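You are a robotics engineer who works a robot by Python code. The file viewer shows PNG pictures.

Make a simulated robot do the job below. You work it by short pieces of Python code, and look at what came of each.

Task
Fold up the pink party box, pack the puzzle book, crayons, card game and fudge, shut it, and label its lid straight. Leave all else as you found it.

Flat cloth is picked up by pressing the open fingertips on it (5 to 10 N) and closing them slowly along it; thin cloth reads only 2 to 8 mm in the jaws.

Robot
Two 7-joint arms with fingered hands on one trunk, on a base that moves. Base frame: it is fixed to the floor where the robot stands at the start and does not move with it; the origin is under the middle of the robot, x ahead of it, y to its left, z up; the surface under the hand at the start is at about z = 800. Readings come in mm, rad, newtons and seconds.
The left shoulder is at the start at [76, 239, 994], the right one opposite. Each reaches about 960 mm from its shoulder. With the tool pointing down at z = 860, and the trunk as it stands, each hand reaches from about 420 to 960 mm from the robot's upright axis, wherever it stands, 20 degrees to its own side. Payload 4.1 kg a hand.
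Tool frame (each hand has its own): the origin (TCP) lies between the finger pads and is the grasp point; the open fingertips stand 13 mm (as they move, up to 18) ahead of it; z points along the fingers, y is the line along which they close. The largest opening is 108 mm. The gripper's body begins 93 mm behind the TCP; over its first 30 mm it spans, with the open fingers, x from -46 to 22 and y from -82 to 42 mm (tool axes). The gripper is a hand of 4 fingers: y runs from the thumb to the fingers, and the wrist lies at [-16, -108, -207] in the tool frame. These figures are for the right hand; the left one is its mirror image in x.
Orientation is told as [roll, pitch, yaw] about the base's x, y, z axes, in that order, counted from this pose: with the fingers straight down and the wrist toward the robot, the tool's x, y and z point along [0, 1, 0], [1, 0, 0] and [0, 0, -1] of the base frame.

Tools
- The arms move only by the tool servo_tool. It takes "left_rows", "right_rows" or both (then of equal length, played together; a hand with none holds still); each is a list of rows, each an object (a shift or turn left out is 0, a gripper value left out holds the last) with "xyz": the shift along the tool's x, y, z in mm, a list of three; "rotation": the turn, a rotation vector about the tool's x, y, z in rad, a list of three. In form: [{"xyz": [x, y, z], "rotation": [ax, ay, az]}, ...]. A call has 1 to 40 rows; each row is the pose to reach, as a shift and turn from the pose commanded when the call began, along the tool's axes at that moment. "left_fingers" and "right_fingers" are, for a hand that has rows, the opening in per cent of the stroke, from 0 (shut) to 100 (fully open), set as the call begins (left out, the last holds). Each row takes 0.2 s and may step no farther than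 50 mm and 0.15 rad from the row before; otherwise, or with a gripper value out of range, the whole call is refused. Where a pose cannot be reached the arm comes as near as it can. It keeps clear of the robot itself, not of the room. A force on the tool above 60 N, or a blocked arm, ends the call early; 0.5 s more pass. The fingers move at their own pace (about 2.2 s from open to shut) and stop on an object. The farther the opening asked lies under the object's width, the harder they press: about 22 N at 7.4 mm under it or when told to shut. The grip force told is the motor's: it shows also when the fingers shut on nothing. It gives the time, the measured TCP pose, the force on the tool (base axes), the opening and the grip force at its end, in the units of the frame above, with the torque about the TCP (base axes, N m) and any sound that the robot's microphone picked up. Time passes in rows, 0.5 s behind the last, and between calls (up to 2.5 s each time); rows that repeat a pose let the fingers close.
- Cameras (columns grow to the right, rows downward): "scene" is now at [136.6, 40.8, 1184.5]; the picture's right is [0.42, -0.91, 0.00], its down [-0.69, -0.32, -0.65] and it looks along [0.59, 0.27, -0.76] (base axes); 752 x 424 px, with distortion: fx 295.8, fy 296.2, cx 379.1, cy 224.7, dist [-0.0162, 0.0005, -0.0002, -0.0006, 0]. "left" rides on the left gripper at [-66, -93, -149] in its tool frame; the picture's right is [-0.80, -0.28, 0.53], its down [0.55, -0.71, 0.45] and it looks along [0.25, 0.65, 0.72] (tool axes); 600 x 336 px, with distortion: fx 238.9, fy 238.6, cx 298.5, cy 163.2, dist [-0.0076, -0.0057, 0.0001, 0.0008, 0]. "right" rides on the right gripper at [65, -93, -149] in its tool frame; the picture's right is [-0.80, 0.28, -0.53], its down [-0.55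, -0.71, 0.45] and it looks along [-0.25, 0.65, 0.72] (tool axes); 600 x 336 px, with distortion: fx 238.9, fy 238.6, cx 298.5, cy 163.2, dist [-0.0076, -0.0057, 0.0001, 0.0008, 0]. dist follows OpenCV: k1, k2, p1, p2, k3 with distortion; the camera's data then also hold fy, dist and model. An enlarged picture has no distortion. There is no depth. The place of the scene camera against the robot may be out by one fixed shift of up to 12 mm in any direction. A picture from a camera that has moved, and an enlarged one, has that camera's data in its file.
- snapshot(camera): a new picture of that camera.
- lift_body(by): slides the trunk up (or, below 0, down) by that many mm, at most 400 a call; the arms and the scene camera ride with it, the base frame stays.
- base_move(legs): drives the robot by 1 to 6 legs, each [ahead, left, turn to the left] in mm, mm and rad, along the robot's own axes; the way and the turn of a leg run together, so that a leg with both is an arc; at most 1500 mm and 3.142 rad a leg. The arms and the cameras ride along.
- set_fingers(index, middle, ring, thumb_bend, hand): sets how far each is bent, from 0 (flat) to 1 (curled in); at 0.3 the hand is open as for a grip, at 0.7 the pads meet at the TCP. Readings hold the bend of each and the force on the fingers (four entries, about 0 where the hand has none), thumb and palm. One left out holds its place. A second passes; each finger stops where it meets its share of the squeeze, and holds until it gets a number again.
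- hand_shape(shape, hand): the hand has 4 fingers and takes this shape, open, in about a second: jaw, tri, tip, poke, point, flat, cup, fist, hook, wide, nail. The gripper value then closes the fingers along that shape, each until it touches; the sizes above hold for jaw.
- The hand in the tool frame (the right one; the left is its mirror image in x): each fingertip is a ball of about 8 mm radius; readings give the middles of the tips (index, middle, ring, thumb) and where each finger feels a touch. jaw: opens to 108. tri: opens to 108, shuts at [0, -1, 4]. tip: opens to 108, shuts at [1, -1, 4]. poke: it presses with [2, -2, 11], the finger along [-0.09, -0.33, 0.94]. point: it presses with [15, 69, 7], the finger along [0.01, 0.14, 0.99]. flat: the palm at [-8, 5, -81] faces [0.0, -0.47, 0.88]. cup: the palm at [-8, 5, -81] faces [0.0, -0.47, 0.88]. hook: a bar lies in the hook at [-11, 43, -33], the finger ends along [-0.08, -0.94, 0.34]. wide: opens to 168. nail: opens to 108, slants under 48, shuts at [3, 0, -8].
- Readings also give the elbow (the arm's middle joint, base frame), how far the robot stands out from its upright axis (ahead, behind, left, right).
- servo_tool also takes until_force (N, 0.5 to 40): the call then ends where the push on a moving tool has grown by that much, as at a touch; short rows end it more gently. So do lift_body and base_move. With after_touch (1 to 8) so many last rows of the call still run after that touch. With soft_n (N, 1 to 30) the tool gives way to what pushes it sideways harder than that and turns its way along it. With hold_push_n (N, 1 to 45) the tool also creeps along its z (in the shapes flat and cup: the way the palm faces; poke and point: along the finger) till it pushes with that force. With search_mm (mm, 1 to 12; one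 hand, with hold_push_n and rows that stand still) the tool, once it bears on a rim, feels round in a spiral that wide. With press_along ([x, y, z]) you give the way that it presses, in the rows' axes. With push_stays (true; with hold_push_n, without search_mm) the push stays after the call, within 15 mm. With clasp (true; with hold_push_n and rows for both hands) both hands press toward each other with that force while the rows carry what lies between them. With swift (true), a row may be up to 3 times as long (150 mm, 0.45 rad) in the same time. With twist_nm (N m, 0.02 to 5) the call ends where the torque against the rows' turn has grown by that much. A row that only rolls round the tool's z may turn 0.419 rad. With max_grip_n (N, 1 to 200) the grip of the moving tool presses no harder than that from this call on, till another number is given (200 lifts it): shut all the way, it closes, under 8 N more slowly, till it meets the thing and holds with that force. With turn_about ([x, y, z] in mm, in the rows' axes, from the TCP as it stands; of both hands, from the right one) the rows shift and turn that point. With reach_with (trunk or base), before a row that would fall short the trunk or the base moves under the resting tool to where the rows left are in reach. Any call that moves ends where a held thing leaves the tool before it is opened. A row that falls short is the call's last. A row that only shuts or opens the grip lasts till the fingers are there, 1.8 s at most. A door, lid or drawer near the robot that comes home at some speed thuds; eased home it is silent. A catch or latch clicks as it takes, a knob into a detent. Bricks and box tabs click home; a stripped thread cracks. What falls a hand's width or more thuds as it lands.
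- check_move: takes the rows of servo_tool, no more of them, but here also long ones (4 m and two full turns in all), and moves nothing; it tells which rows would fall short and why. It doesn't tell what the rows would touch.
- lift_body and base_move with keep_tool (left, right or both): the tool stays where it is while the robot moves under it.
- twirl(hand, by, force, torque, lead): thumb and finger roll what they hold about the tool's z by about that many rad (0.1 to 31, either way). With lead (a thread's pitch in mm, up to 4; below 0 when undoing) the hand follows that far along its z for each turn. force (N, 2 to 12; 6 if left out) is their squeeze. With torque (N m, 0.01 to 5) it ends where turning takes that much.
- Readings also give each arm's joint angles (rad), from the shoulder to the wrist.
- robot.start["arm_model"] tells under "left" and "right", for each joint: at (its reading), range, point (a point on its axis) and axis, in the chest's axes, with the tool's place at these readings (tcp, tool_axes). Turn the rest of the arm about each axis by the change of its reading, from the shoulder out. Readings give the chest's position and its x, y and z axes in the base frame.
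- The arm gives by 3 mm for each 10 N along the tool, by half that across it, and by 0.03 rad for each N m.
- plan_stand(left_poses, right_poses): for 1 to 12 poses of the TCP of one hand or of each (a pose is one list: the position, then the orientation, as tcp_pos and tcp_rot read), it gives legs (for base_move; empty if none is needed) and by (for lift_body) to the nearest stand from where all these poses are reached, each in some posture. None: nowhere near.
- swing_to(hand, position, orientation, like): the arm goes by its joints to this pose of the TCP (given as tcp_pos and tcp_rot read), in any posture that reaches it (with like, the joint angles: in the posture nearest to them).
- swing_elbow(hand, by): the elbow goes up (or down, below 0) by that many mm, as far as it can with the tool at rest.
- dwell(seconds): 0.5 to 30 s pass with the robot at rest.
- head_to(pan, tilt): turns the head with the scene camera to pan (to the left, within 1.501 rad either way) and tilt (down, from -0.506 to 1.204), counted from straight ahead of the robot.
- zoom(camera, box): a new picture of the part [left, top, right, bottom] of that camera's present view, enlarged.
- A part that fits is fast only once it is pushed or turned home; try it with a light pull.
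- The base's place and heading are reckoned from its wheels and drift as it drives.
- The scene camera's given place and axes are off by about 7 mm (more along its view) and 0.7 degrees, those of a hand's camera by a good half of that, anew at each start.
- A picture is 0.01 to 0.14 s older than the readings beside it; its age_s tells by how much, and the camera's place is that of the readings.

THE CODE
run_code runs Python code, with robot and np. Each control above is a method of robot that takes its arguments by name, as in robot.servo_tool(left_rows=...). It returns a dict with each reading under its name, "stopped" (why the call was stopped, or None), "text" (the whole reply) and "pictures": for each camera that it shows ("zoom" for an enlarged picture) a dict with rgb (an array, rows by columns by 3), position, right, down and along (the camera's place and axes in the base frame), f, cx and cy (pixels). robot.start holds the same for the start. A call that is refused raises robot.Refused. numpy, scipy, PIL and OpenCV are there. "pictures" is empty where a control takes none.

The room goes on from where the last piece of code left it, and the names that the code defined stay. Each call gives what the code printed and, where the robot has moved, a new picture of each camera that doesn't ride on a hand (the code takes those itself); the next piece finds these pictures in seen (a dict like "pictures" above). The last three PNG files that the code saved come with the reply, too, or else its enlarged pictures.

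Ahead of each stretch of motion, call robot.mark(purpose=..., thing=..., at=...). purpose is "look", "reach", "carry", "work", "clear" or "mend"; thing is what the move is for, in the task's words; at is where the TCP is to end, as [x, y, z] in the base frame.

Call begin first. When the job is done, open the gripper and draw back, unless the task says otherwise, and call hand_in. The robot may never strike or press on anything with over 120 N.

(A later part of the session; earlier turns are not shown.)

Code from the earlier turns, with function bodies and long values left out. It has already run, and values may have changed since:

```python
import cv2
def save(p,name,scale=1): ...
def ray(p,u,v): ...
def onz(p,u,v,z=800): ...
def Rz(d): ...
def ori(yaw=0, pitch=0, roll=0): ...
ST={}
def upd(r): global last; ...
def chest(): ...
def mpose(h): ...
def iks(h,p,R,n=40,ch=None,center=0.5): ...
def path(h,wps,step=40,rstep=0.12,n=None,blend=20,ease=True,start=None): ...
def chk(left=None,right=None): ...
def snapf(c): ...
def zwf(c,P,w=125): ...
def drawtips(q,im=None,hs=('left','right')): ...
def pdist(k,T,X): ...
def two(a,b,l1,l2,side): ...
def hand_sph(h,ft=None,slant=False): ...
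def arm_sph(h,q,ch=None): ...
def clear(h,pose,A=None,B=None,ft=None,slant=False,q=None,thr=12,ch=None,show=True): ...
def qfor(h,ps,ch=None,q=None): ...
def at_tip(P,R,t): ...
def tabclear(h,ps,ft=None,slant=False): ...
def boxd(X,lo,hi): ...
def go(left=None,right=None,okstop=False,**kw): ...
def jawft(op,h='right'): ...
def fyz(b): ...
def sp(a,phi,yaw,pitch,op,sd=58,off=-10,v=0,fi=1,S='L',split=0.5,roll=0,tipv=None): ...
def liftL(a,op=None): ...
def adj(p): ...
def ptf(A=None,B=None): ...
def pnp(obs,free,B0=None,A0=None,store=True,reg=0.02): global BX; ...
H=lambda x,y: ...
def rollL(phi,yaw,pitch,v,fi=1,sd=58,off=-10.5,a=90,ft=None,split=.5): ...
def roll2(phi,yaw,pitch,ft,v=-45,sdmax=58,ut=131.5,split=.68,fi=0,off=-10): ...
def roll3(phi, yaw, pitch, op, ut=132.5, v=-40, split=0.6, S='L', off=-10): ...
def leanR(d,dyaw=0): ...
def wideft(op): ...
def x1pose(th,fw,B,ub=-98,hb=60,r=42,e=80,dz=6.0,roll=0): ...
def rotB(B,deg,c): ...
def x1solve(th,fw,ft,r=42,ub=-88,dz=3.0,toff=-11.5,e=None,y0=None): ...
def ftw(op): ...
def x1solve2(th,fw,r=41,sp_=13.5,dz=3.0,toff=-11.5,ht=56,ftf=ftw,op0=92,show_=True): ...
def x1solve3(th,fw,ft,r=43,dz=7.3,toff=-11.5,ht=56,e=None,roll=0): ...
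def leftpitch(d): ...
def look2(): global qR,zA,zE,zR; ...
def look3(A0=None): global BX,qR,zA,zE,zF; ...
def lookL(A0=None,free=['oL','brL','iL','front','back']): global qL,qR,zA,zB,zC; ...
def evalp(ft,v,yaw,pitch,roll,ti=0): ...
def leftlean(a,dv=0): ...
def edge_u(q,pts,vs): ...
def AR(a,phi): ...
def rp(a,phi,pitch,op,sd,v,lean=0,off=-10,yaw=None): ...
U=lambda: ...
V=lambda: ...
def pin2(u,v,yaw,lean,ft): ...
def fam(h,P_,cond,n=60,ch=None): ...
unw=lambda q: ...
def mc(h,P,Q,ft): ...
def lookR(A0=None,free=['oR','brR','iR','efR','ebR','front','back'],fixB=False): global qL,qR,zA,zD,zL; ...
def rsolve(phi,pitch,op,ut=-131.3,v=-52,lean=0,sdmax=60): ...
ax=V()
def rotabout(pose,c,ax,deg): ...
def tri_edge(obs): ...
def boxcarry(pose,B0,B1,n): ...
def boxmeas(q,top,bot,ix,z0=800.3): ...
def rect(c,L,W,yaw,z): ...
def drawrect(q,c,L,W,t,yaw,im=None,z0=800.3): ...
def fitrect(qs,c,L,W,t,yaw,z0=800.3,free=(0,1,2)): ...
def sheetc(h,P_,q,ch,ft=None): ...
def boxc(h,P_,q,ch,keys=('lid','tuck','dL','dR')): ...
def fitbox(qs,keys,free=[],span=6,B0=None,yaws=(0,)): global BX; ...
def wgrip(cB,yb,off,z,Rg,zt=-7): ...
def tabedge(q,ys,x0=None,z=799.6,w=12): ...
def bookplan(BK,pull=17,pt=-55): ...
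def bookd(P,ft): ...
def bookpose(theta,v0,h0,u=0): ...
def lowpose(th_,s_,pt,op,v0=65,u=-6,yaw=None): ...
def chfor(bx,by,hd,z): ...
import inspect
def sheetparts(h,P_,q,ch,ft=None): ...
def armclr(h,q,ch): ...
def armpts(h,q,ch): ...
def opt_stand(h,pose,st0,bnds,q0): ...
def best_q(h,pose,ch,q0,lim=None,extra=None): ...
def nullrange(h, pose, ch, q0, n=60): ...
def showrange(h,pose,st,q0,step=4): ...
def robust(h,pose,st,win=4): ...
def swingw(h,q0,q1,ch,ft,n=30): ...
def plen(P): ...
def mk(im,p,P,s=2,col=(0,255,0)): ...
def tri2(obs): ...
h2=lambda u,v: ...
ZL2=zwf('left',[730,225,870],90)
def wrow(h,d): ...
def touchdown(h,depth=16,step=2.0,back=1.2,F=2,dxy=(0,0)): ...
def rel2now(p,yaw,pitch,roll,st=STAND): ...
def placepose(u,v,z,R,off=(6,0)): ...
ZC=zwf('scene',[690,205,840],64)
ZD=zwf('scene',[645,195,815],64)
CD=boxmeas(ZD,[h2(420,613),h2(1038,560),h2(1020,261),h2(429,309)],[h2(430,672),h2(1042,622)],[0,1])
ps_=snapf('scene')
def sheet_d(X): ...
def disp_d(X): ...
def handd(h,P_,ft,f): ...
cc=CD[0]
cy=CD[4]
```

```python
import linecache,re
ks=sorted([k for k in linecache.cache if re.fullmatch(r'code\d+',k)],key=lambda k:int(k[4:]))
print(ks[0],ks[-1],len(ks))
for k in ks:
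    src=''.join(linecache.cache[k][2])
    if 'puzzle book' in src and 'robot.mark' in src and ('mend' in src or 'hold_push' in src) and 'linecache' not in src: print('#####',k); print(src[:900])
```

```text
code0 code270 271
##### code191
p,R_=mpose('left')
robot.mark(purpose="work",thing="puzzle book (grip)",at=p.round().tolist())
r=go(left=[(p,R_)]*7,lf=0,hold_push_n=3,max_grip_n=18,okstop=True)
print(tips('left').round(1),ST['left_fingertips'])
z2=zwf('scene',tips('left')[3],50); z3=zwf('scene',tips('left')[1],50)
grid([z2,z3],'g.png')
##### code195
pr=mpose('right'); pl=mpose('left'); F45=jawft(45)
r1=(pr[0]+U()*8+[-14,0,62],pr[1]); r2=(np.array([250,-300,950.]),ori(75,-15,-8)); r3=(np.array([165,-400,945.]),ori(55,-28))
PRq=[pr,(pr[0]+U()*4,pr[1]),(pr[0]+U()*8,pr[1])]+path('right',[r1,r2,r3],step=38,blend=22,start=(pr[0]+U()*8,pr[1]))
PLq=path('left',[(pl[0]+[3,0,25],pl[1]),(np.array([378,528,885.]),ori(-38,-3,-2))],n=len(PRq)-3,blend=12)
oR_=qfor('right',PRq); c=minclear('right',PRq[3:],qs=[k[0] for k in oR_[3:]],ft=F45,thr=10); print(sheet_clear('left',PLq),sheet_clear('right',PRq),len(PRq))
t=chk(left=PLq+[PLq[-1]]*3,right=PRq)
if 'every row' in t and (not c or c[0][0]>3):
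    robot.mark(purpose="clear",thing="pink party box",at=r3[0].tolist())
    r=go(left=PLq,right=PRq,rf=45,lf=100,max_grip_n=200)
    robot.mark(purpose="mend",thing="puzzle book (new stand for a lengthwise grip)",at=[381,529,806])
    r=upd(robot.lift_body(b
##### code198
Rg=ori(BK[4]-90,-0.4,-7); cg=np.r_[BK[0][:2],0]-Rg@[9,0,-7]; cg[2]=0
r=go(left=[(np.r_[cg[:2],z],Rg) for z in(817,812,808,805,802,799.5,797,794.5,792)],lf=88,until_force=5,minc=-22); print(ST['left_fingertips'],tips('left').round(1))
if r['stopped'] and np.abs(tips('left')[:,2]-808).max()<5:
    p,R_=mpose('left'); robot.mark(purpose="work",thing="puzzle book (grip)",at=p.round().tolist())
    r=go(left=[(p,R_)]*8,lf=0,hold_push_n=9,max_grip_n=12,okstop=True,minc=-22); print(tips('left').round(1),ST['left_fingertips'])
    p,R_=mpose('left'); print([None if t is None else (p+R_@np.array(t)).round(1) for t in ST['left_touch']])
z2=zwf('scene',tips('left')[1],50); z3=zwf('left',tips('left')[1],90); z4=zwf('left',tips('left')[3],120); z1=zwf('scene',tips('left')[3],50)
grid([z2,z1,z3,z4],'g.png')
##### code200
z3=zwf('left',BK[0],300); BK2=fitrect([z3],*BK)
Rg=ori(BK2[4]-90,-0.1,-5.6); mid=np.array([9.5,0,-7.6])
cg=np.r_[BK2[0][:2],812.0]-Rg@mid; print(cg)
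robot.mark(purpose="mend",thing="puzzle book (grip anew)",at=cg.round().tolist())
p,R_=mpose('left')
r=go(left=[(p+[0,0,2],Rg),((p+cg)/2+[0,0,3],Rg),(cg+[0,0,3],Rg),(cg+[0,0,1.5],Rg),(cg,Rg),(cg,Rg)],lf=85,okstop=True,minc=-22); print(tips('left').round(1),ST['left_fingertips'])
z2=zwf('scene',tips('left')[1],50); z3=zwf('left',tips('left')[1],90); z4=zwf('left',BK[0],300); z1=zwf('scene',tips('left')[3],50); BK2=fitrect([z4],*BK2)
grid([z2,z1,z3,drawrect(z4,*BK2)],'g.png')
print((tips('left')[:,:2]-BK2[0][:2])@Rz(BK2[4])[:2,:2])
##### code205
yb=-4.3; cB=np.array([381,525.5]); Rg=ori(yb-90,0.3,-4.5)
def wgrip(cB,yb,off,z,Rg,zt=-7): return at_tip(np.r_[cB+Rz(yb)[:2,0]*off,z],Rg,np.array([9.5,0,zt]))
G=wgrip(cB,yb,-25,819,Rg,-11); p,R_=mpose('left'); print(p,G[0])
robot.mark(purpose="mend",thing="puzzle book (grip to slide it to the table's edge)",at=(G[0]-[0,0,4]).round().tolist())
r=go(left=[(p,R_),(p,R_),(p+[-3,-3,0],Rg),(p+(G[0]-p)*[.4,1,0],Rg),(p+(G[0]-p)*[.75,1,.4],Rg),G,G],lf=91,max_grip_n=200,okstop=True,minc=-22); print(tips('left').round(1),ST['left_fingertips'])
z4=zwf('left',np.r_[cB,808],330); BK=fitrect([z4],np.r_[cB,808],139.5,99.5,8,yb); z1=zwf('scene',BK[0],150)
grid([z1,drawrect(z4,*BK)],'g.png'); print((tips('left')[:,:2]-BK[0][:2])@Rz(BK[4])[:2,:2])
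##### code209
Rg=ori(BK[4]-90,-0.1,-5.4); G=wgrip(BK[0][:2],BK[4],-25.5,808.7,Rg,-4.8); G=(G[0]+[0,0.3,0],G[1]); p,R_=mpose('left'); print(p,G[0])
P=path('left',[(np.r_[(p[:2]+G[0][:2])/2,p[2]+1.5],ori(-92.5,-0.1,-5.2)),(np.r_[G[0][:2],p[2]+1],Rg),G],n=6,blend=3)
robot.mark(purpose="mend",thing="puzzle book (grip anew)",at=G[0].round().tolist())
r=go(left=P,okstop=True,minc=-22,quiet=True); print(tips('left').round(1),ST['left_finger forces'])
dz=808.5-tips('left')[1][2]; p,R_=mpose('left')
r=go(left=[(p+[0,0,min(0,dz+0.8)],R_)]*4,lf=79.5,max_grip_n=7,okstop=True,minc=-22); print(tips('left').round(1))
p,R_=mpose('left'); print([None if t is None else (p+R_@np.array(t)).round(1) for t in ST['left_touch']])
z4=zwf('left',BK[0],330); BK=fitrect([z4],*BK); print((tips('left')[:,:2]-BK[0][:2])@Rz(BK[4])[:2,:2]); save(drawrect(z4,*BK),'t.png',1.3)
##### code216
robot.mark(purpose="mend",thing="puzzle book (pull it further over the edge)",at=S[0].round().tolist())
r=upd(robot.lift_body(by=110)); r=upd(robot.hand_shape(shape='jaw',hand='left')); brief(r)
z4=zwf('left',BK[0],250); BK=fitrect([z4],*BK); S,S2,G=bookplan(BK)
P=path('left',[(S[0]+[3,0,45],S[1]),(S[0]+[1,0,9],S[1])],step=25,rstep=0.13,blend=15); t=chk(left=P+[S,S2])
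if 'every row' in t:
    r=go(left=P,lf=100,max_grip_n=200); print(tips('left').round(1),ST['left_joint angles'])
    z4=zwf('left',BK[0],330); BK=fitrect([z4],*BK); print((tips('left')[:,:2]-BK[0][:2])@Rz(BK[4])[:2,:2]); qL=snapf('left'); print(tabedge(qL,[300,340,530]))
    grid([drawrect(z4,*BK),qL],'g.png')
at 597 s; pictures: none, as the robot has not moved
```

```python
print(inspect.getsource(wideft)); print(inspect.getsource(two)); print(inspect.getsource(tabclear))
for op in(60,70,80,90,100): print(op,wideft(op,'left').round(1).tolist())
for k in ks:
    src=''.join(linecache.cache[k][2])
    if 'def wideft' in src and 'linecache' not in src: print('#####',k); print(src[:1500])
```

```text
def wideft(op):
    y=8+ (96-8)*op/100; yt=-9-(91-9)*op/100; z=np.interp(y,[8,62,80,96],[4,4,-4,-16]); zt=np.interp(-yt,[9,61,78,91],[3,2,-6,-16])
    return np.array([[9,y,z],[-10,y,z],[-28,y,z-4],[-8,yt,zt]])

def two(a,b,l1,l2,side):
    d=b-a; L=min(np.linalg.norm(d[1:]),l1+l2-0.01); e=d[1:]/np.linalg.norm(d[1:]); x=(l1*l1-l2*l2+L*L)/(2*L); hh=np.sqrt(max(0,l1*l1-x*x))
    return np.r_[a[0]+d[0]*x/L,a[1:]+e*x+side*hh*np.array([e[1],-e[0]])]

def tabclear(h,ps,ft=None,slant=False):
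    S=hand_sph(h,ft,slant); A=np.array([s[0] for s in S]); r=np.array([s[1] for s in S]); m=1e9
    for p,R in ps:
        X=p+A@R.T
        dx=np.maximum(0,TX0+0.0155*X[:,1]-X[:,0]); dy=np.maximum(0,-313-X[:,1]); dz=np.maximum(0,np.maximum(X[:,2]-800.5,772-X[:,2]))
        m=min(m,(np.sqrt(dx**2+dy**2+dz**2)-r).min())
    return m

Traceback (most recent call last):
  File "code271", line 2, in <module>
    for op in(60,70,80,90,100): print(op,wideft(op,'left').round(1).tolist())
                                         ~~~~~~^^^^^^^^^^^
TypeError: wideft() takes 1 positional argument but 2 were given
at 597 s; pictures: none, as the robot has not moved
```

```python
import matplotlib; matplotlib.use('Agg'); import matplotlib.pyplot as plt
wl=lambda op: wideft(op)*[-1,1,1]
cc=np.array([643.9,198.7]); cy=8.1
def cards_d(X,c=None,yaw=None):
    c=cc if c is None else c; L=(X-np.r_[c,800.5])@Rz(cy if yaw is None else yaw); return boxd(L,[-28.8,-43.8,0],[28.8,43.8,13.3])
fig,ax=plt.subplots(1,3,figsize=(15,6))
for a,op in zip(ax,(72,85,100)):
    f=wl(op); R=ori(cy,0,-7)
    for gap in np.arange(8,22,.5):
        T_=np.r_[cc+Rz(cy)[:2,0]*(28.8+gap),810.3]; P_=at_tip(T_,R,f[1])
        if handd('left',P_,f,cards_d)[0][0]>=2: break
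    up=(P_[0]+[0,0,14],R)
    print(op,'gap',gap,P_[0].round(0),'low',handd('left',P_,f,disp_d),'entry',handd('left',up,f,disp_d),'sheet',handd('left',up,f,lambda X:sheet_d(X)+1000*(X[:,0]>660)))
    for p_,r_,n_ in hand_sph('left',f):
        w=P_[0]+R@p_; a.add_patch(plt.Circle((w[0],w[2]),r_,fill=False,lw=.5))
    a.add_patch(plt.Rectangle((615,800.5),58,13.3,color='g')); a.add_patch(plt.Rectangle((705,800),100,77,color='k')); a.plot([670,780],[877,877],'r'); a.set_xlim(440,740); a.set_ylim(790,1080); a.set_aspect(1)
plt.tight_layout(); plt.savefig('f.png',dpi=80)
```

```text
Traceback (most recent call last):
  File "code272", line 1, in <module>
    import matplotlib; matplotlib.use('Agg'); import matplotlib.pyplot as plt
    ^^^^^^^^^^^^^^^^^
ModuleNotFoundError: No module named 'matplotlib'
at 597 s; pictures: none, as the robot has not moved
```

```python
wl=lambda op: wideft(op)*[-1,1,1]
cc=np.array([643.9,198.7]); cy=8.1
def cards_d(X,c=None,yaw=None):
    c=cc if c is None else c; L=(X-np.r_[c,800.5])@Rz(cy if yaw is None else yaw); return boxd(L,[-28.8,-43.8,0],[28.8,43.8,13.3])
ims=[]; px=lambda x,z:(int((x-460)*1.8),int((1000-z)*1.8))
for op in(72,85,100):
    f=wl(op); R=ori(cy,0,-7); im=np.full((390,500,3),255,np.uint8)
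    for gap in np.arange(8,22,.5):
        T_=np.r_[cc+Rz(cy)[:2,0]*(28.8+gap),810.3]; P_=at_tip(T_,R,f[1])
        if handd('left',P_,f,cards_d)[0][0]>=2: break
    up=(P_[0]+[0,0,14],R)
    print(op,'gap',gap,P_[0].round(0),'low',handd('left',P_,f,disp_d),'entry',handd('left',up,f,disp_d),'sheet',handd('left',up,f,lambda X:sheet_d(X)+1000*(X[:,0]>660)))
    for p_,r_,n_ in hand_sph('left',f):
        w=P_[0]+R@p_; cv2.circle(im,px(w[0],w[2]),int(r_*1.8),(0,0,200),1)
    cv2.rectangle(im,px(615,800.5),px(673,813.8),(0,160,0),-1); cv2.rectangle(im,px(705,800),px(800,877),(0,0,0),-1); cv2.line(im,px(670,877),px(780,877),(255,0,0),2); ims.append(im)
save(np.hstack(ims),'f.png')
```

```text
72 gap 12.0 [615. 185. 811.] low [(2, 'middle'), (3, 'index'), (7, 'ring')] entry [(-4, 'middle'), (-1, 'index'), (0, 'ring')] sheet [(3, 'ring'), (5, 'middle'), (11, 'index')]
85 gap 13.0 [605. 182. 805.] low [(9, 'index_tip'), (10, 'index'), (10, 'middle')] entry [(2, 'middle'), (3, 'index'), (6, 'ring')] sheet [(2, 'middle'), (5, 'index'), (6, 'ring')]
100 gap 15.5 [594. 180. 796.] low [(6, 'index_tip'), (9, 'middle_tip'), (12, 'ring_tip')] entry [(6, 'index_tip'), (9, 'middle'), (9, 'middle_tip')] sheet [(9, 'middle'), (10, 'index'), (12, 'ring')]
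at 597 s; pictures: f.png
```

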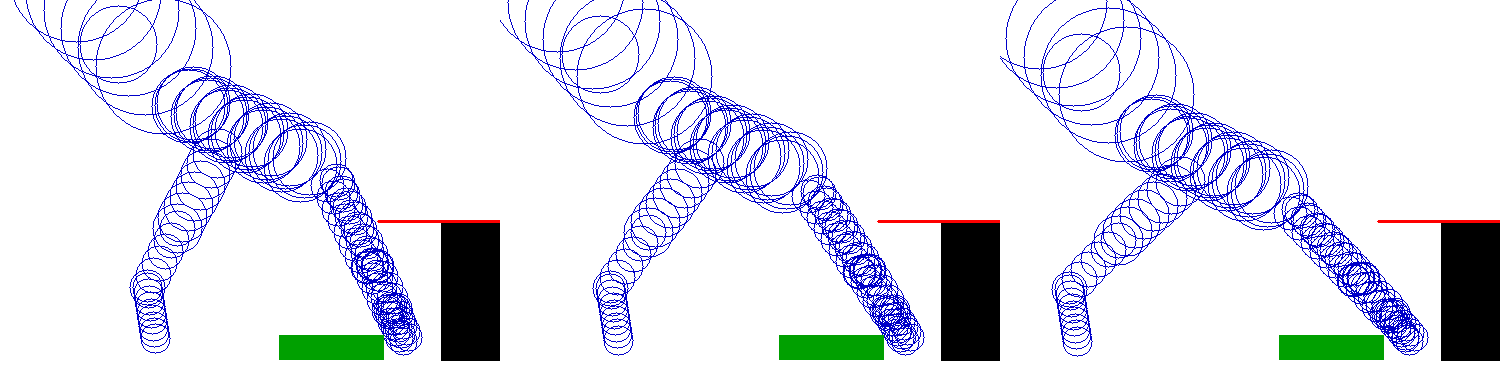

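```python
def boxparts(h,P_,q,ft=None,ch=None,keys=('lid','tuck','dL','dR','oL','back')):
    S=[(P_[0]+P_[1]@a,r,n) for a,r,n in hand_sph(h,ft)]+arm_sph(h,q,ch)
    X=np.array([s[0] for s in S]); r=np.array([s[1] for s in S]); nm=np.array([s[2] for s in S]); T=ptf()
    d=np.min([pdist(k,T,X) for k in keys],axis=0)-r
    return sorted([(round(float(d[nm==n].min())),str(n)) for n in set(nm)])[:3]
T=ptf()
qn=np.array(ST['left_joint angles']); print(qn)
for yaw,rol in[(8,10),(8,5),(8,0),(2,5),(8,-7)]:
    R=ori(yaw,0,rol); f=jawft(100,'left')
    ym=180.5+54*np.tan(np.radians(rol)); xm=cc[0]+28.8/np.cos(np.radians(cy))-(ym-cc[1])*np.tan(np.radians(cy))+11
    P_=at_tip([xm,ym,811.5],R,f[1]); print(yaw,rol,P_[0].round(0))
    for dx in(0,-20):
        P2=(P_[0]+[dx,0,0],R); Q=nullrange('left',P2,chest(),qn,n=14)
        for q in Q[::5]:
            X,r,_,_=armpts('left',q,chest()); print('    ',dx,q.round(2),'elb',X[9].round(0),boxparts('left',P2,q,f)[:2],'sheet arm',(sheet_d(X)-r).min().round(0))
```

```text
[ 0.89  0.36 -1.71  1.62  0.14 -1.17  1.92]
8 10 [625. 171. 814.]
     0 [ 1.27  0.1  -2.47  0.68  1.2  -0.53  1.69] elb [ 269.  234. 1233.] [(-23, 'fore'), (-23, 'wr')] sheet arm 92.0
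     0 [ 1.15  0.16 -2.02  0.63  0.9  -0.67  1.5 ] elb [ 257.  256. 1204.] [(-35, 'fore'), (-35, 'wr')] sheet arm 92.0
     0 [ 1.03  0.13 -1.58  0.54  0.61 -0.76  1.29] elb [ 238.  252. 1172.] [(-40, 'fore'), (-40, 'wr')] sheet arm 92.0
     0 [ 0.95  0.04 -1.14  0.42  0.3  -0.77  1.1 ] elb [ 222.  227. 1154.] [(-36, 'fore'), (-34, 'wr')] sheet arm 92.0
     0 [ 0.95 -0.06 -0.71  0.26 -0.03 -0.71  0.97] elb [ 218.  193. 1159.] [(-39, 'fore'), (-30, 'wr')] sheet arm 92.0
     -20 [ 1.31  0.17 -2.44  0.86  1.   -0.58  1.88] elb [ 280.  254. 1255.] [(-18, 'wr'), (-7, 'fore')] sheet arm 98.0
     -20 [ 1.16  0.24 -2.    0.83  0.77 -0.75  1.64] elb [ 264.  286. 1217.] [(-28, 'wr'), (-19, 'fore')] sheet arm 98.0
     -20 [ 1.    0.23 -1.57  0.76  0.51 -0.86  1.4 ] elb [ 239.  292. 1172.] [(-38, 'wr'), (-30, 'fore')] sheet arm 98.0
     -20 [ 0.87  0.15 -1.13  0.68  0.23 -0.91  1.16] elb [ 212.  272. 1137.] [(-43, 'wr'), (-37, 'fore')] sheet arm 98.0
     -20 [ 0.8   0.02 -0.7   0.59 -0.08 -0.89  0.96] elb [ 194.  236. 1119.] [(-44, 'fore'), (-44, 'wr')] sheet arm 98.0
8 5 [626. 166. 815.]
     0 [ 1.28  0.15 -2.45  0.74  1.09 -0.46  1.82] elb [ 275.  250. 1241.] [(-6, 'wr'), (-5, 'fore')] sheet arm 80.0
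     0 [ 1.15  0.21 -2.    0.7   0.85 -0.62  1.58] elb [ 261.  274. 1209.] [(-20, 'fore'), (-20, 'wr')] sheet arm 80.0
     0 [ 1.02  0.19 -1.55  0.63  0.59 -0.72  1.35] elb [ 240.  275. 1173.] [(-34, 'fore'), (-34, 'wr')] sheet arm 80.0
     0 [ 0.92  0.1  -1.11  0.54  0.31 -0.76  1.12] elb [ 220.  252. 1148.] [(-37, 'fore'), (-37, 'wr')] sheet arm 80.0
     0 [ 0.88 -0.01 -0.66  0.43 -0.01 -0.74  0.94] elb [ 211.  220. 1141.] [(-38, 'fore'), (-31, 'wr')] sheet arm 80.0
     -20 [ 1.34  0.19 -2.5   0.9   0.93 -0.47  2.05] elb [ 284.  260. 1265.] [(-4, 'wr'), (10, 'wrist')] sheet arm 84.0
     -20 [ 1.19  0.28 -2.07  0.88  0.76 -0.65  1.76] elb [ 269.  297. 1228.] [(-11, 'wr'), (-3, 'fore')] sheet arm 88.0
     -20 [ 1.02  0.28 -1.63  0.83  0.55 -0.79  1.49] elb [ 243.  310. 1182.] [(-23, 'wr'), (-19, 'fore')] sheet arm 88.0
     -20 [ 0.88  0.21 -1.19  0.76  0.3  -0.86  1.23] elb [ 215.  294. 1140.] [(-34, 'wr'), (-32, 'fore')] sheet arm 88.0
     -20 [ 0.78  0.08 -0.76  0.68  0.02 -0.87  0.99] elb [ 192.  257. 1115.] [(-41, 'fore'), (-41, 'wr')] sheet arm 88.0
8 0 [627. 162. 816.]
     0 [ 1.28  0.19 -2.43  0.77  0.97 -0.39  1.95] elb [ 277.  265. 1245.] [(10, 'wr'), (14, 'fore')] sheet arm 68.0
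     0 [ 1.15  0.25 -1.98  0.74  0.8  -0.55  1.66] elb [ 262.  290. 1212.] [(-5, 'fore'), (-5, 'wr')] sheet arm 68.0
     0 [ 1.    0.23 -1.54  0.69  0.59 -0.67  1.39] elb [ 240.  292. 1173.] [(-22, 'fore'), (-22, 'wr')] sheet arm 68.0
     0 [ 0.89  0.15 -1.09  0.61  0.34 -0.73  1.14] elb [ 218.  270. 1144.] [(-35, 'fore'), (-35, 'wr')] sheet arm 68.0
     0 [ 0.84  0.02 -0.64  0.52  0.05 -0.73  0.92] elb [ 205.  236. 1132.] [(-33, 'fore'), (-32, 'wr')] sheet arm 68.0
     -20 [ 1.33  0.23 -2.47  0.92  0.8  -0.41  2.17] elb [ 285.  277. 1266.] [(10, 'wr'), (18, 'wrist')] sheet arm 72.0
     -20 [ 1.18  0.31 -2.05  0.9   0.7  -0.59  1.83] elb [ 268.  311. 1229.] [(3, 'wr'), (11, 'fore')] sheet arm 77.0
     -20 [ 1.01  0.32 -1.61  0.87  0.54 -0.72  1.53] elb [ 242.  324. 1181.] [(-10, 'wr'), (-7, 'fore')] sheet arm 77.0
     -20 [ 0.86  0.24 -1.17  0.81  0.32 -0.81  1.25] elb [ 212.  307. 1137.] [(-24, 'fore'), (-24, 'wr')] sheet arm 77.0
     -20 [ 0.76  0.1  -0.74  0.74  0.07 -0.83  0.98] elb [ 188.  269. 1110.] [(-39, 'fore'), (-39, 'wr')] sheet arm 77.0
2 5 [624. 173. 815.]
     0 [ 1.29  0.19 -2.48  0.79  0.96 -0.37  1.87] elb [ 278.  265. 1249.] [(16, 'wr'), (21, 'fore')] sheet arm 63.0
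     0 [ 1.16  0.26 -2.04  0.76  0.81 -0.54  1.57] elb [ 264.  293. 1217.] [(3, 'fore'), (3, 'wr')] sheet arm 65.0
     0 [ 1.02  0.25 -1.59  0.71  0.6  -0.66  1.3 ] elb [ 242.  298. 1178.] [(-15, 'fore'), (-15, 'wr')] sheet arm 65.0
     0 [ 0.9   0.17 -1.14  0.64  0.36 -0.73  1.04] elb [ 220.  279. 1145.] [(-30, 'fore'), (-30, 'wr')] sheet arm 65.0
     0 [ 0.84  0.05 -0.69  0.55  0.08 -0.74  0.81] elb [ 205.  245. 1130.] [(-33, 'fore'), (-33, 'wr')] sheet arm 65.0
     -20 [ 1.32  0.25 -2.44  0.93  0.77 -0.43  2.02] elb [ 284.  283. 1264.] [(13, 'wr'), (20, 'wrist')] sheet arm 70.0
     -20 [ 1.17  0.33 -2.01  0.91  0.68 -0.6   1.68] elb [ 266.  317. 1226.] [(6, 'wr'), (14, 'fore')] sheet arm 74.0
     -20 [ 0.99  0.33 -1.58  0.87  0.51 -0.73  1.38] elb [ 239.  328. 1178.] [(-6, 'wr'), (-4, 'fore')] sheet arm 74.0
     -20 [ 0.84  0.24 -1.14  0.81  0.3  -0.82  1.1 ] elb [ 209.  309. 1134.] [(-22, 'fore'), (-22, 'wr')] sheet arm 74.0
     -20 [ 0.75  0.1  -0.7   0.74  0.04 -0.84  0.83] elb [ 185.  270. 1107.] [(-37, 'fore'), (-37, 'wr')] sheet arm 74.0
8 -7 [627. 156. 817.]
     0 [ 1.27  0.23 -2.46  0.78  0.77 -0.26  2.22] elb [ 278.  281. 1246.] [(32, 'wr'), (41, 'wrist')] sheet arm 46.0
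     0 [ 1.16  0.29 -2.05  0.78  0.75 -0.42  1.84] elb [ 264.  304. 1219.] [(20, 'wr'), (21, 'fore')] sheet arm 52.0
     0 [ 1.02  0.29 -1.61  0.75  0.62 -0.55  1.51] elb [ 242.  312. 1180.] [(-1, 'fore'), (-1, 'wr')] sheet arm 52.0
     0 [ 0.89  0.21 -1.16  0.69  0.43 -0.65  1.21] elb [ 219.  296. 1145.] [(-18, 'fore'), (-18, 'wr')] sheet arm 52.0
     0 [ 0.81  0.09 -0.71  0.62  0.2  -0.69  0.94] elb [ 202.  261. 1125.] [(-28, 'fore'), (-28, 'wr')] sheet arm 52.0
     -20 [ 1.31  0.28 -2.47  0.9   0.57 -0.3   2.43] elb [ 284.  294. 1264.] [(24, 'wr'), (29, 'cam')] sheet arm 52.0
     -20 [ 1.19  0.35 -2.1   0.92  0.61 -0.45  2.02] elb [ 269.  324. 1233.] [(22, 'wr'), (29, 'cam')] sheet arm 62.0
     -20 [ 1.02  0.36 -1.67  0.9   0.54 -0.6   1.66] elb [ 243.  340. 1189.] [(12, 'wr'), (14, 'fore')] sheet arm 62.0
     -20 [ 0.86  0.3  -1.24  0.86  0.39 -0.7   1.34] elb [ 213.  329. 1143.] [(-6, 'fore'), (-6, 'wr')] sheet arm 62.0
     -20 [ 0.75  0.16 -0.8   0.81  0.2  -0.77  1.03] elb [ 187.  293. 1109.] [(-24, 'fore'), (-24, 'wr')] sheet arm 62.0
at 597 s; pictures: none, as the robot has not moved
```

```python
def fullchk(h,ps,ft=None,q=None,keys=None,skip=0,verbose=True):
    o=qfor(h,ps,q=q); T=ptf(); best={}
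    for i,(P_,k) in enumerate(zip(ps,o)):
        if i<skip: continue
        f=ft[i] if isinstance(ft,list) else ft
        S=[(P_[0]+P_[1]@a,r,n) for a,r,n in hand_sph(h,f)]+arm_sph(h,k[0])
        X=np.array([s[0] for s in S]); r=np.array([s[1] for s in S]); nm=[s[2] for s in S]
        D={kk:pdist(kk,T,X)-r for kk in (keys or ('lid','tuck','dL','dR','oL','iL','oR','iR','back','front'))}; D['room']=sheet_d(X)-r
        for kk,d in D.items():
            j=int(np.argmin(d))
            if kk not in best or d[j]<best[kk][0]: best[kk]=(round(float(d[j])),kk,nm[j],i)
    out=sorted(best.values()); 
    if verbose: print('  ',h,len(ps),'err',round(max(k[1] for k in o),3),'mg',round(min(k[3] for k in o),2),out[:5],'q',o[-1][0].round(2))
    return out[0][0] if max(k[1] for k in o)<0.02 else -99
pm=mpose('left'); W1=(np.array([400,205,915.]),ori(-10,0,0))
ps=[pm,pm,pm]+path('left',[(pm[0]+[-3,0,92],pm[1]),(np.array([366,120,925.]),ori(-8,0,-4)),W1],step=40,blend=30)
m=fullchk('left',ps,jawft(66,'left'))
if m>6 and 'every row is in reach' in chk(left=ps):
    robot.mark(purpose='clear',thing='crayons',at=W1[0].tolist())
    go(left=ps,lf=66,max_grip_n=200,okstop=True,minc=-22)
    robot.mark(purpose='reach',thing='card game',at=[628,185,815])
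    r=upd(robot.hand_shape(shape='tip',hand='left')); print(ST['left_fingertips'],ST['left_bend'],ST['left_width'],ST['left_joint angles'])
    LC1=snapf('left'); save(LC1,'l.png',2)
```

```text
left 13 err 0.0 mg 0.44 [(17, 'back', 'ring', 2), (22, 'lid', 'ring', 3), (24, 'front', 'thumb', 2), (24, 'iL', 'ring', 0), (28, 'oL', 'middle_tip', 7)] q [ 0.98  0.92 -1.71  1.98  0.19 -0.98  1.68]
every row is in reach
left fingertips at the last pose, as now bent (base frame): [[430.0, 193.0, 911.0], [433.0, 210.0, 911.0], [437.0, 227.0, 915.0], [365.0, 217.0, 912.0]]
t=601.5 stopped=None
 left: p=[400.7 205.7 915. ] rpy=[-0.2  0.2 -9.9] F=[-0.8, -0.5, -0.8] M=[-0.01, 0.02, 0.02] w=71.0 g=0.1 ff=[0.1, 0.1, 0.1, 0.0, 0.1, 0.1]
[[-0.8, 59.5, 3.5], [9.6, -5.1, -48.8], [28.5, -7.9, -57.4], [7.3, -61.5, 2.7]] [0.31, 0.92, 0.94, 0.33] 99.4 [0.983, 0.916, -1.71, 1.997, 0.195, -0.997, 1.681]
at 603 s; pictures: scene, l.png
```

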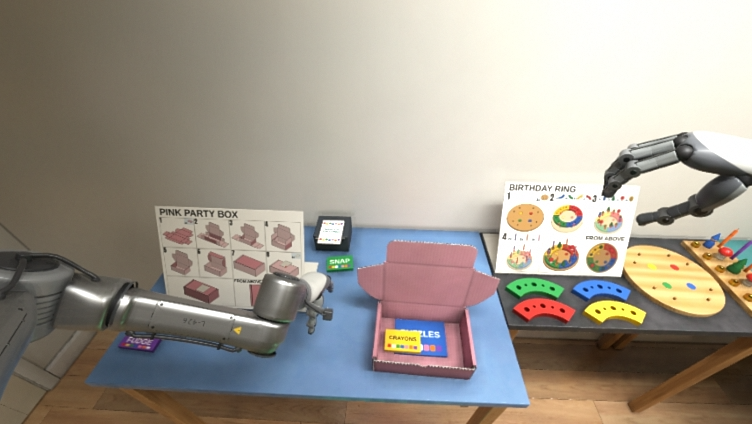

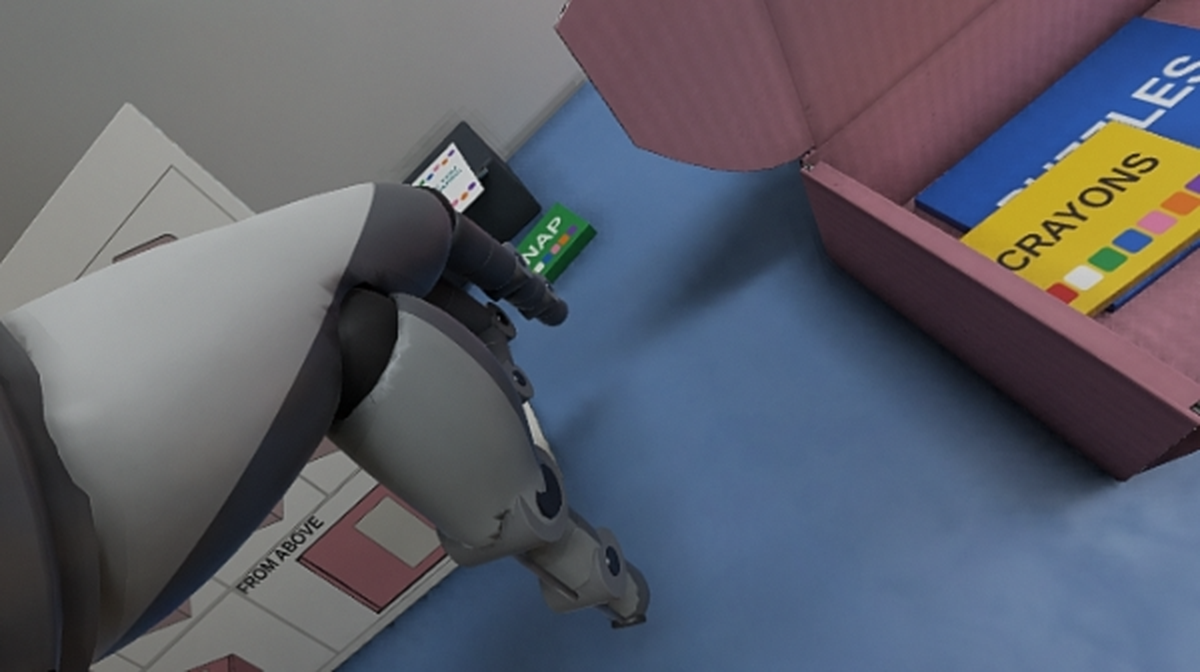

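```python
ZE=zwf('left',[675,185,840],95); save(ZE,'z.png',2)
ZF=zwf('left',mpose('left')[0]+mpose('left')[1]@[0,30,-30],150); save(ZF,'z2.png',2)
pm=mpose('left')
def ontool(q,u,v,x,pm):
    o=pm[1].T@(np.array(q['position'])-pm[0]); d=pm[1].T@ray(q,u,v); return (o+d*(x-o[0])/d[0]).round(0)
for nm,uv,x in[('mid PIP',(502,320),2),('mid DIP',(519,380),3),('idx PIP',(527,262),-14),('idx DIP',(550,288),-10),('idx tip',(553,312),-1)]: print(nm,ontool(LC1,*h2(*uv),x,pm))
```

```text
mid PIP [  2.  34. -36.]
mid DIP [  3.   7. -33.]
idx PIP [-14.  56. -34.]
idx DIP [-10.  60. -12.]
idx tip [-1. 62.  3.]
at 607 s; pictures: z.png, z2.png
```

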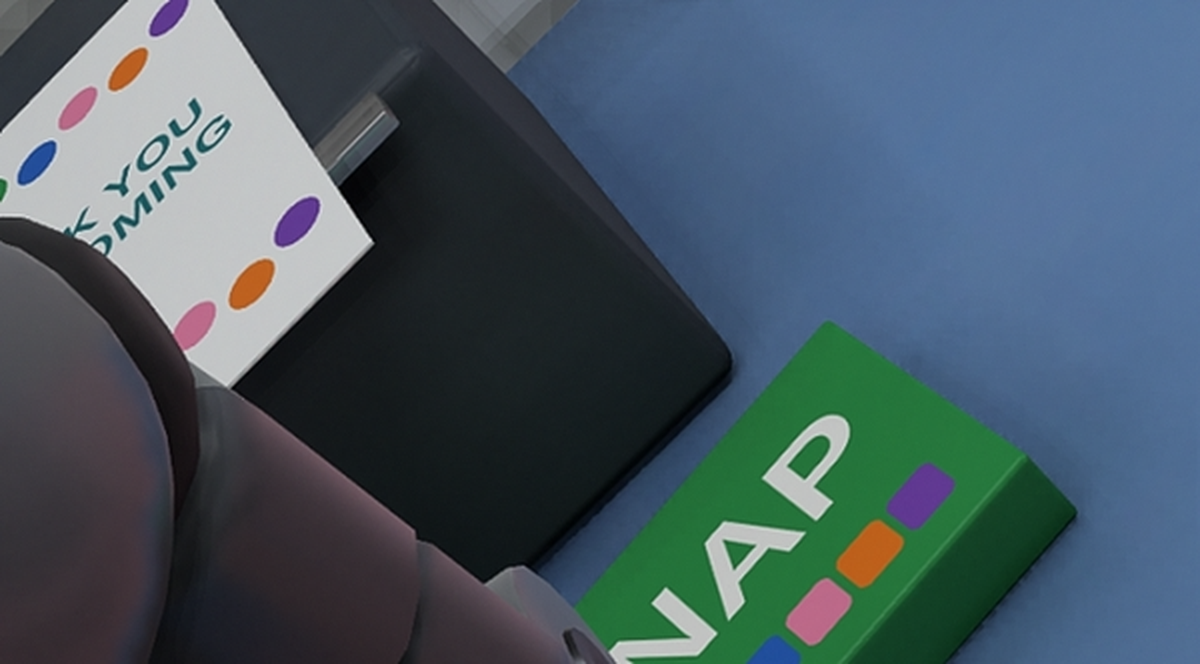

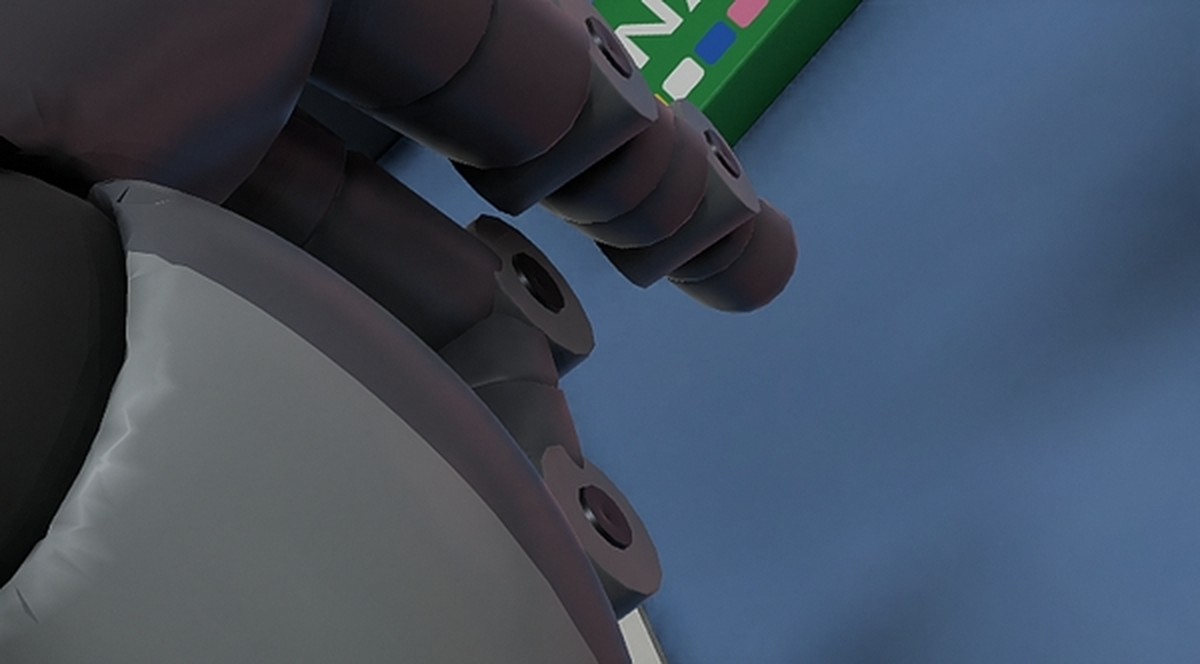

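```python
for nm,a,b,qs in[('label FR',(374,243),(780,345),ZC),('cards BR top',(829,320),(1020,261),ZD),('cards FR top',(1025,456),(1038,560),ZD),('cards FR bot',(1077,513),(1042,622),ZD),('disp FR bot',(733,375),(988,524),ZC),('lip FR',(399,122),(886,226),ZC)]:
    X,e=tri2([(ZE,*h2(*a)),(qs,*h2(*b))]); print(nm,X.round(1),e)
for z in(813.5,815): print(z,onz(ZE,*h2(829,320),z).round(1),onz(ZE,*h2(1025,456),z).round(1))
print(onz(ZE,*h2(1077,513),800.3).round(1),onz(ZE,*h2(733,378),800.3).round(1))
for z in(874,877,880): print(z,onz(ZE,*h2(374,243),z).round(1))
```

```text
label FR [671.7 196.5 875.1] [array([ 1.9, -1.4]), array([-2.2, -0.3])]
cards BR top [680.8 160.1 811.4] [array([ 1.2, -0.6]), array([-1.2, -0.4])]
cards FR top [623.9 152.3 811.2] [array([ 2.1, -0.8]), array([-1.9, -0.9])]
cards FR bot [622.7 152.3 798.9] [array([ 2.3, -0.7]), array([-2., -1.])]
disp FR bot [710.1 176.5 797.2] [array([ 4.4, -2.5]), array([-5.1, -1.3])]
lip FR [700.6 184.9 870.6] [array([ 1.6, -1.1]), array([-1.9, -0.3])]
813.5 [677.8 160.4 813.5] [621.4 152.9 813.5]
815 [675.5 160.4 815. ] [619.4 152.9 815. ]
[621.3 152.9 800.3] [705.4 178.1 800.3]
874 [674.1 197.4 874. ]
877 [668.  196.7 877. ]
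880 [661.9 196.  880. ]
at 607 s; pictures: none, as the robot has not moved
```

```python
cc=np.array([644.0,199.8]); cy=7.6
def disp_d(X): return np.minimum(boxd(X,[705,176,800],[822,295,876]),boxd(X,[670,196,875],[785,273,877]))
r=upd(robot.set_fingers(index=0.26,middle=1.0,ring=1.0,thumb_bend=0.62,hand='left')); print(ST['left_fingertips'],ST['left_bend'],ST['left_width'])
pm=mpose('left'); ZF=zwf('left',pm[0]+pm[1]@[0,30,-30],170); save(drawtips(ZF,hs=('left',)),'z2.png',2)
```

```text
[[-9.6, 68.7, 1.4], [10.2, -6.8, -62.2], [26.8, -9.8, -68.0], [1.1, -19.4, 3.7]] [0.25, 1.0, 1.0, 0.48] 73.2
at 610 s; pictures: scene, z2.png
```

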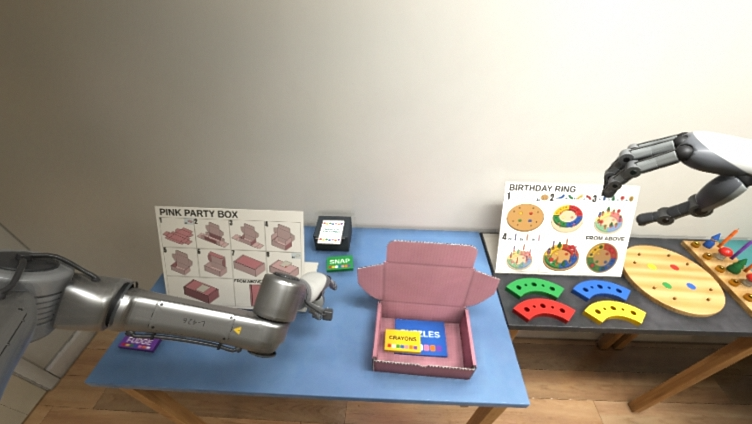

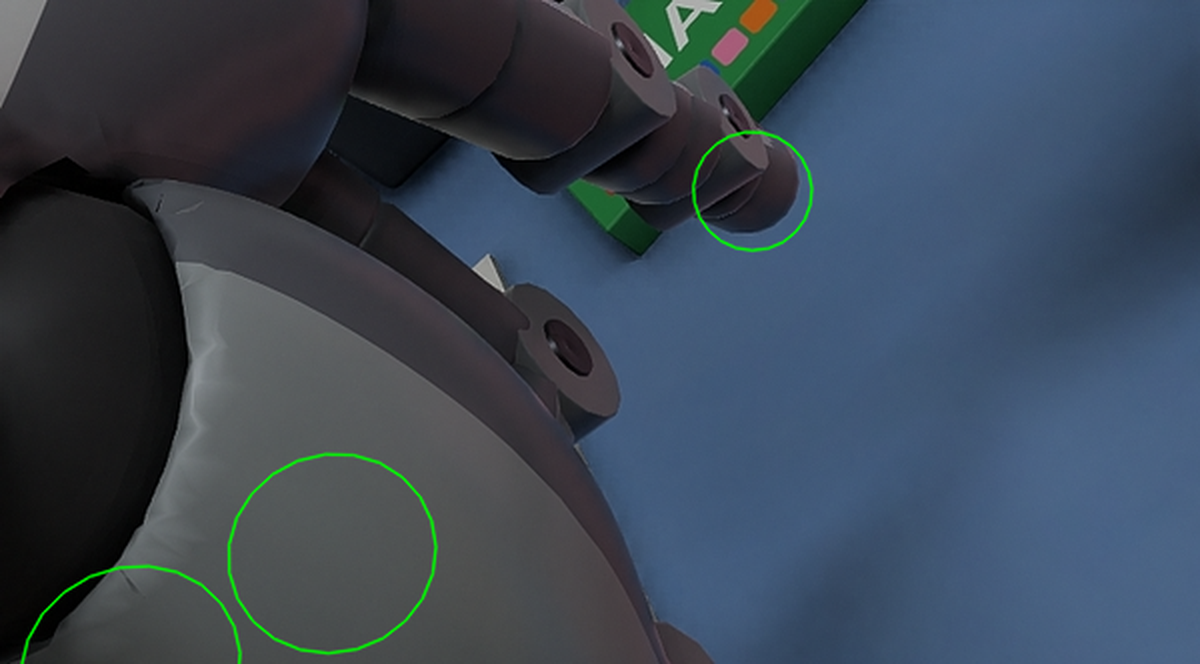

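```python
print(ontool(ZF,*h2(570,348),2,pm),ontool(ZF,*h2(630,48),-21,pm),ontool(ZF,*h2(735,115),-18,pm))
fa=np.array(ST['left_fingertips']); print([(a.round(0).tolist(),n) for a,r,n in hand_sph('left',fa) if n in('middle','index')][::3])
def pinchpose(yaw,pit,rol,yi,gap=11.5,zi=811.3):
    R=ori(yaw,pit,rol); xi=cc[0]+28.8/np.cos(np.radians(cy))-(yi-cc[1])*np.tan(np.radians(cy))+gap
    return at_tip([xi,yi,zi],R,fa[0])
for yaw,pit,rol,yi in[(0,0,9,193),(2,0,8,192),(4,0,6,192),(-3,0,10,193),(0,0,6,190)]:
    P_=pinchpose(yaw,pit,rol,yi); up=(P_[0]+[0,0,14],P_[1]); Tt=P_[0]+fa@P_[1].T; L=(Tt-np.r_[cc,800.3])@Rz(cy)
    print((yaw,rol),P_[0].round(0),'idx',L[0].round(1),'thumb',L[3].round(1),handd('left',P_,fa,disp_d),handd('left',up,fa,disp_d))
    ps=path('left',[(np.array([520,218,890.]),ori(-8,0,0)),(P_[0]+[-28,3,28],P_[1]),up,P_],step=30,blend=15); fullchk('left',ps,fa)
```

```text
[  2.  27. -34.] [-21.  46. -45.] [-18.  63. -16.]
[([-12.0, 33.0, -86.0], 'index'), ([-11.0, 42.0, -66.0], 'index'), ([-11.0, 50.0, -46.0], 'index'), ([-11.0, 55.0, -33.0], 'index'), ([-10.0, 63.0, -15.0], 'index'), ([10.0, 31.0, -76.0], 'middle'), ([10.0, 25.0, -55.0], 'middle'), ([10.0, 21.0, -41.0], 'middle'), ([10.0, 2.0, -44.0], 'middle')]
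(0, 9) [617. 202. 814.] idx [ 40.2 -12.2  11. ] thumb [-45.7  10.3  10.4] [(8, 'index'), (11, 'index_tip'), (16, 'middle')] [(3, 'index'), (11, 'index_tip'), (20, 'middle')]
   left 11 err 0.0 mg 0.56 [(-15, 'dL', 'cam', 7), (5, 'room', 'index', 9), (46, 'lid', 'cam', 8), (59, 'tuck', 'cam', 7), (91, 'back', 'cam', 10)] q [ 1.07  0.33 -1.78  0.81  0.62 -0.66  1.4 ]
(2, 8) [617. 199. 814.] idx [ 40.2 -13.2  11. ] thumb [-46.4   6.2  10.2] [(8, 'index'), (11, 'index_tip'), (16, 'middle')] [(4, 'index'), (11, 'index_tip'), (20, 'middle')]
   left 11 err 0.0 mg 0.56 [(-13, 'dL', 'cam', 7), (5, 'room', 'index', 9), (44, 'lid', 'cam', 8), (55, 'tuck', 'cam', 7), (92, 'back', 'cam', 10)] q [ 1.06  0.32 -1.76  0.81  0.63 -0.67  1.42]
(4, 6) [616. 197. 814.] idx [ 40.2 -13.2  11. ] thumb [-47.    3.2   9.8] [(7, 'index'), (11, 'index_tip'), (16, 'middle')] [(3, 'index'), (11, 'index_tip'), (20, 'middle')]
   left 11 err 0.0 mg 0.56 [(-10, 'dL', 'cam', 7), (4, 'room', 'index', 9), (45, 'lid', 'cam', 8), (55, 'tuck', 'cam', 7), (95, 'back', 'cam', 10)] q [ 1.06  0.32 -1.75  0.81  0.62 -0.67  1.45]
(-3, 10) [617. 206. 814.] idx [ 40.2 -12.2  11. ] thumb [-44.4  14.7  10.6] [(8, 'index'), (11, 'index_tip'), (15, 'middle')] [(3, 'index'), (11, 'index_tip'), (19, 'middle')]
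   left 11 err 0.0 mg 0.56 [(-14, 'dL', 'cam', 7), (5, 'room', 'index', 9), (49, 'lid', 'cam', 8), (63, 'tuck', 'cam', 7), (90, 'back', 'cam', 10)] q [ 1.07  0.34 -1.79  0.82  0.62 -0.63  1.37]
(0, 6) [617. 199. 814.] idx [ 40.2 -15.3  11. ] thumb [-45.7   7.2   9.8] [(7, 'index'), (11, 'index_tip'), (15, 'middle')] [(3, 'index'), (11, 'index_tip'), (19, 'middle')]
   left 11 err 0.0 mg 0.56 [(-12, 'dL', 'cam', 7), (5, 'room', 'palm', 5), (50, 'lid', 'cam', 8), (61, 'tuck', 'cam', 7), (96, 'back', 'cam', 10)] q [ 1.06  0.34 -1.76  0.82  0.62 -0.62  1.41]
at 610 s; pictures: none, as the robot has not moved
```

```python
PG=pinchpose(2,0,8,192); up=(PG[0]+[0,0,14],PG[1])
cands=[]
for a,b in[((585,205,915),(588,203,850)),((580,208,915),(590,205,848)),((575,210,905),(592,205,845))]:
  for y1,r1 in[(-8,-2),(-12,0),(-4,-6),(-15,4)]:
    ps=path('left',[(np.array(a,float),ori(y1,0,r1)),(np.array(b,float),ori(y1*.7,0,r1*.7+2)),(PG[0]+[-8,1,17],ori(1,0,7))],step=12,rstep=.05,blend=20)
    print(a,y1,r1,end=''); fullchk('left',ps,fa); cands.append(ps)
```

```text
(585, 205, 915) -8 -2   left 28 err 0.002 mg 0.52 [(5, 'dL', 'cam', 23), (5, 'room', 'index', 27), (54, 'lid', 'cam', 27), (69, 'tuck', 'cam', 25), (103, 'back', 'cam', 27)] q [ 1.08  0.4  -1.75  0.96  0.59 -0.71  1.46]
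(585, 205, 915) -12 0   left 29 err 0.002 mg 0.52 [(3, 'dL', 'cam', 24), (5, 'room', 'index', 28), (54, 'lid', 'cam', 28), (69, 'tuck', 'cam', 26), (103, 'back', 'cam', 28)] q [ 1.08  0.4  -1.75  0.96  0.59 -0.71  1.46]
(585, 205, 915) -4 -6   left 29 err 0.002 mg 0.52 [(1, 'room', 'palm', 17), (8, 'dL', 'cam', 24), (54, 'lid', 'cam', 28), (70, 'tuck', 'cam', 27), (103, 'back', 'cam', 28)] q [ 1.08  0.4  -1.76  0.96  0.59 -0.71  1.47]
(585, 205, 915) -15 4   left 29 err 0.002 mg 0.52 [(-1, 'dL', 'cam', 23), (5, 'room', 'index', 28), (54, 'lid', 'cam', 27), (68, 'tuck', 'cam', 26), (103, 'back', 'cam', 28)] q [ 1.08  0.4  -1.75  0.96  0.58 -0.71  1.46]
(580, 208, 915) -8 -2   left 28 err 0.002 mg 0.52 [(5, 'room', 'index', 27), (7, 'dL', 'cam', 23), (54, 'lid', 'cam', 27), (70, 'tuck', 'cam', 26), (103, 'back', 'cam', 27)] q [ 1.08  0.4  -1.75  0.96  0.59 -0.71  1.46]
(580, 208, 915) -12 0   left 29 err 0.002 mg 0.52 [(5, 'dL', 'cam', 24), (5, 'room', 'index', 28), (54, 'lid', 'cam', 28), (70, 'tuck', 'cam', 27), (103, 'back', 'cam', 28)] q [ 1.08  0.4  -1.75  0.96  0.59 -0.71  1.46]
(580, 208, 915) -4 -6   left 29 err 0.002 mg 0.52 [(-2, 'room', 'palm', 17), (10, 'dL', 'cam', 24), (54, 'lid', 'cam', 28), (70, 'tuck', 'cam', 27), (103, 'back', 'cam', 28)] q [ 1.08  0.4  -1.76  0.96  0.59 -0.71  1.47]
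(580, 208, 915) -15 4   left 29 err 0.002 mg 0.52 [(1, 'dL', 'cam', 23), (5, 'room', 'index', 28), (54, 'lid', 'cam', 27), (69, 'tuck', 'cam', 26), (103, 'back', 'cam', 28)] q [ 1.08  0.4  -1.75  0.96  0.58 -0.71  1.46]
(575, 210, 905) -8 -2   left 27 err 0.002 mg 0.52 [(4, 'room', 'palm', 15), (8, 'dL', 'cam', 22), (54, 'lid', 'cam', 26), (70, 'tuck', 'cam', 25), (103, 'back', 'cam', 26)] q [ 1.08  0.4  -1.76  0.96  0.59 -0.71  1.47]
(575, 210, 905) -12 0   left 28 err 0.002 mg 0.52 [(5, 'room', 'index', 27), (7, 'dL', 'cam', 23), (54, 'lid', 'cam', 27), (70, 'tuck', 'cam', 26), (103, 'back', 'cam', 27)] q [ 1.08  0.4  -1.75  0.96  0.59 -0.71  1.47]
(575, 210, 905) -4 -6   left 28 err 0.002 mg 0.52 [(-3, 'room', 'palm', 16), (11, 'dL', 'cam', 23), (54, 'lid', 'cam', 27), (70, 'tuck', 'cam', 27), (103, 'back', 'cam', 27)] q [ 1.09  0.4  -1.76  0.96  0.59 -0.71  1.47]
(575, 210, 905) -15 4   left 28 err 0.002 mg 0.52 [(3, 'dL', 'cam', 22), (5, 'room', 'index', 27), (54, 'lid', 'cam', 27), (70, 'tuck', 'cam', 26), (103, 'back', 'cam', 27)] q [ 1.08  0.4  -1.75  0.96  0.58 -0.71  1.46]
at 610 s; pictures: none, as the robot has not moved
```

```python
for yA in(184,187):
    wp=[(np.array([540,203,925.]),ori(-6,0,2)),(np.array([611,yA,915.]),PG[1]),(np.array([613,yA+2,875.]),PG[1]),(PG[0]+[-2,-5,22],PG[1])]
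    ps=path('left',wp,step=10,rstep=.05,blend=18,n=40)
    fullchk('left',ps+[PG],fa); print('    disp',min(handd('left',P_,fa,disp_d)[0] for P_ in ps), boxparts('left',PG,qfor('left',ps+[PG])[-1][0],fa))
```

```text
left 41 err 0.002 mg 0.51 [(7, 'room', 'index', 39), (9, 'dL', 'fore', 39), (39, 'tuck', 'cam', 25), (43, 'lid', 'cam', 31), (92, 'back', 'cam', 40)] q [ 1.07  0.32 -1.77  0.81  0.63 -0.67  1.43]
    disp (7, 'index') [(11, 'fore'), (11, 'wr'), (35, 'cam')]
   left 41 err 0.002 mg 0.51 [(5, 'room', 'index_tip', 32), (9, 'dL', 'fore', 39), (41, 'tuck', 'cam', 25), (45, 'lid', 'cam', 31), (92, 'back', 'cam', 40)] q [ 1.07  0.32 -1.77  0.81  0.63 -0.67  1.43]
    disp (5, 'index_tip') [(11, 'fore'), (11, 'wr'), (35, 'cam')]
at 610 s; pictures: none, as the robot has not moved
```

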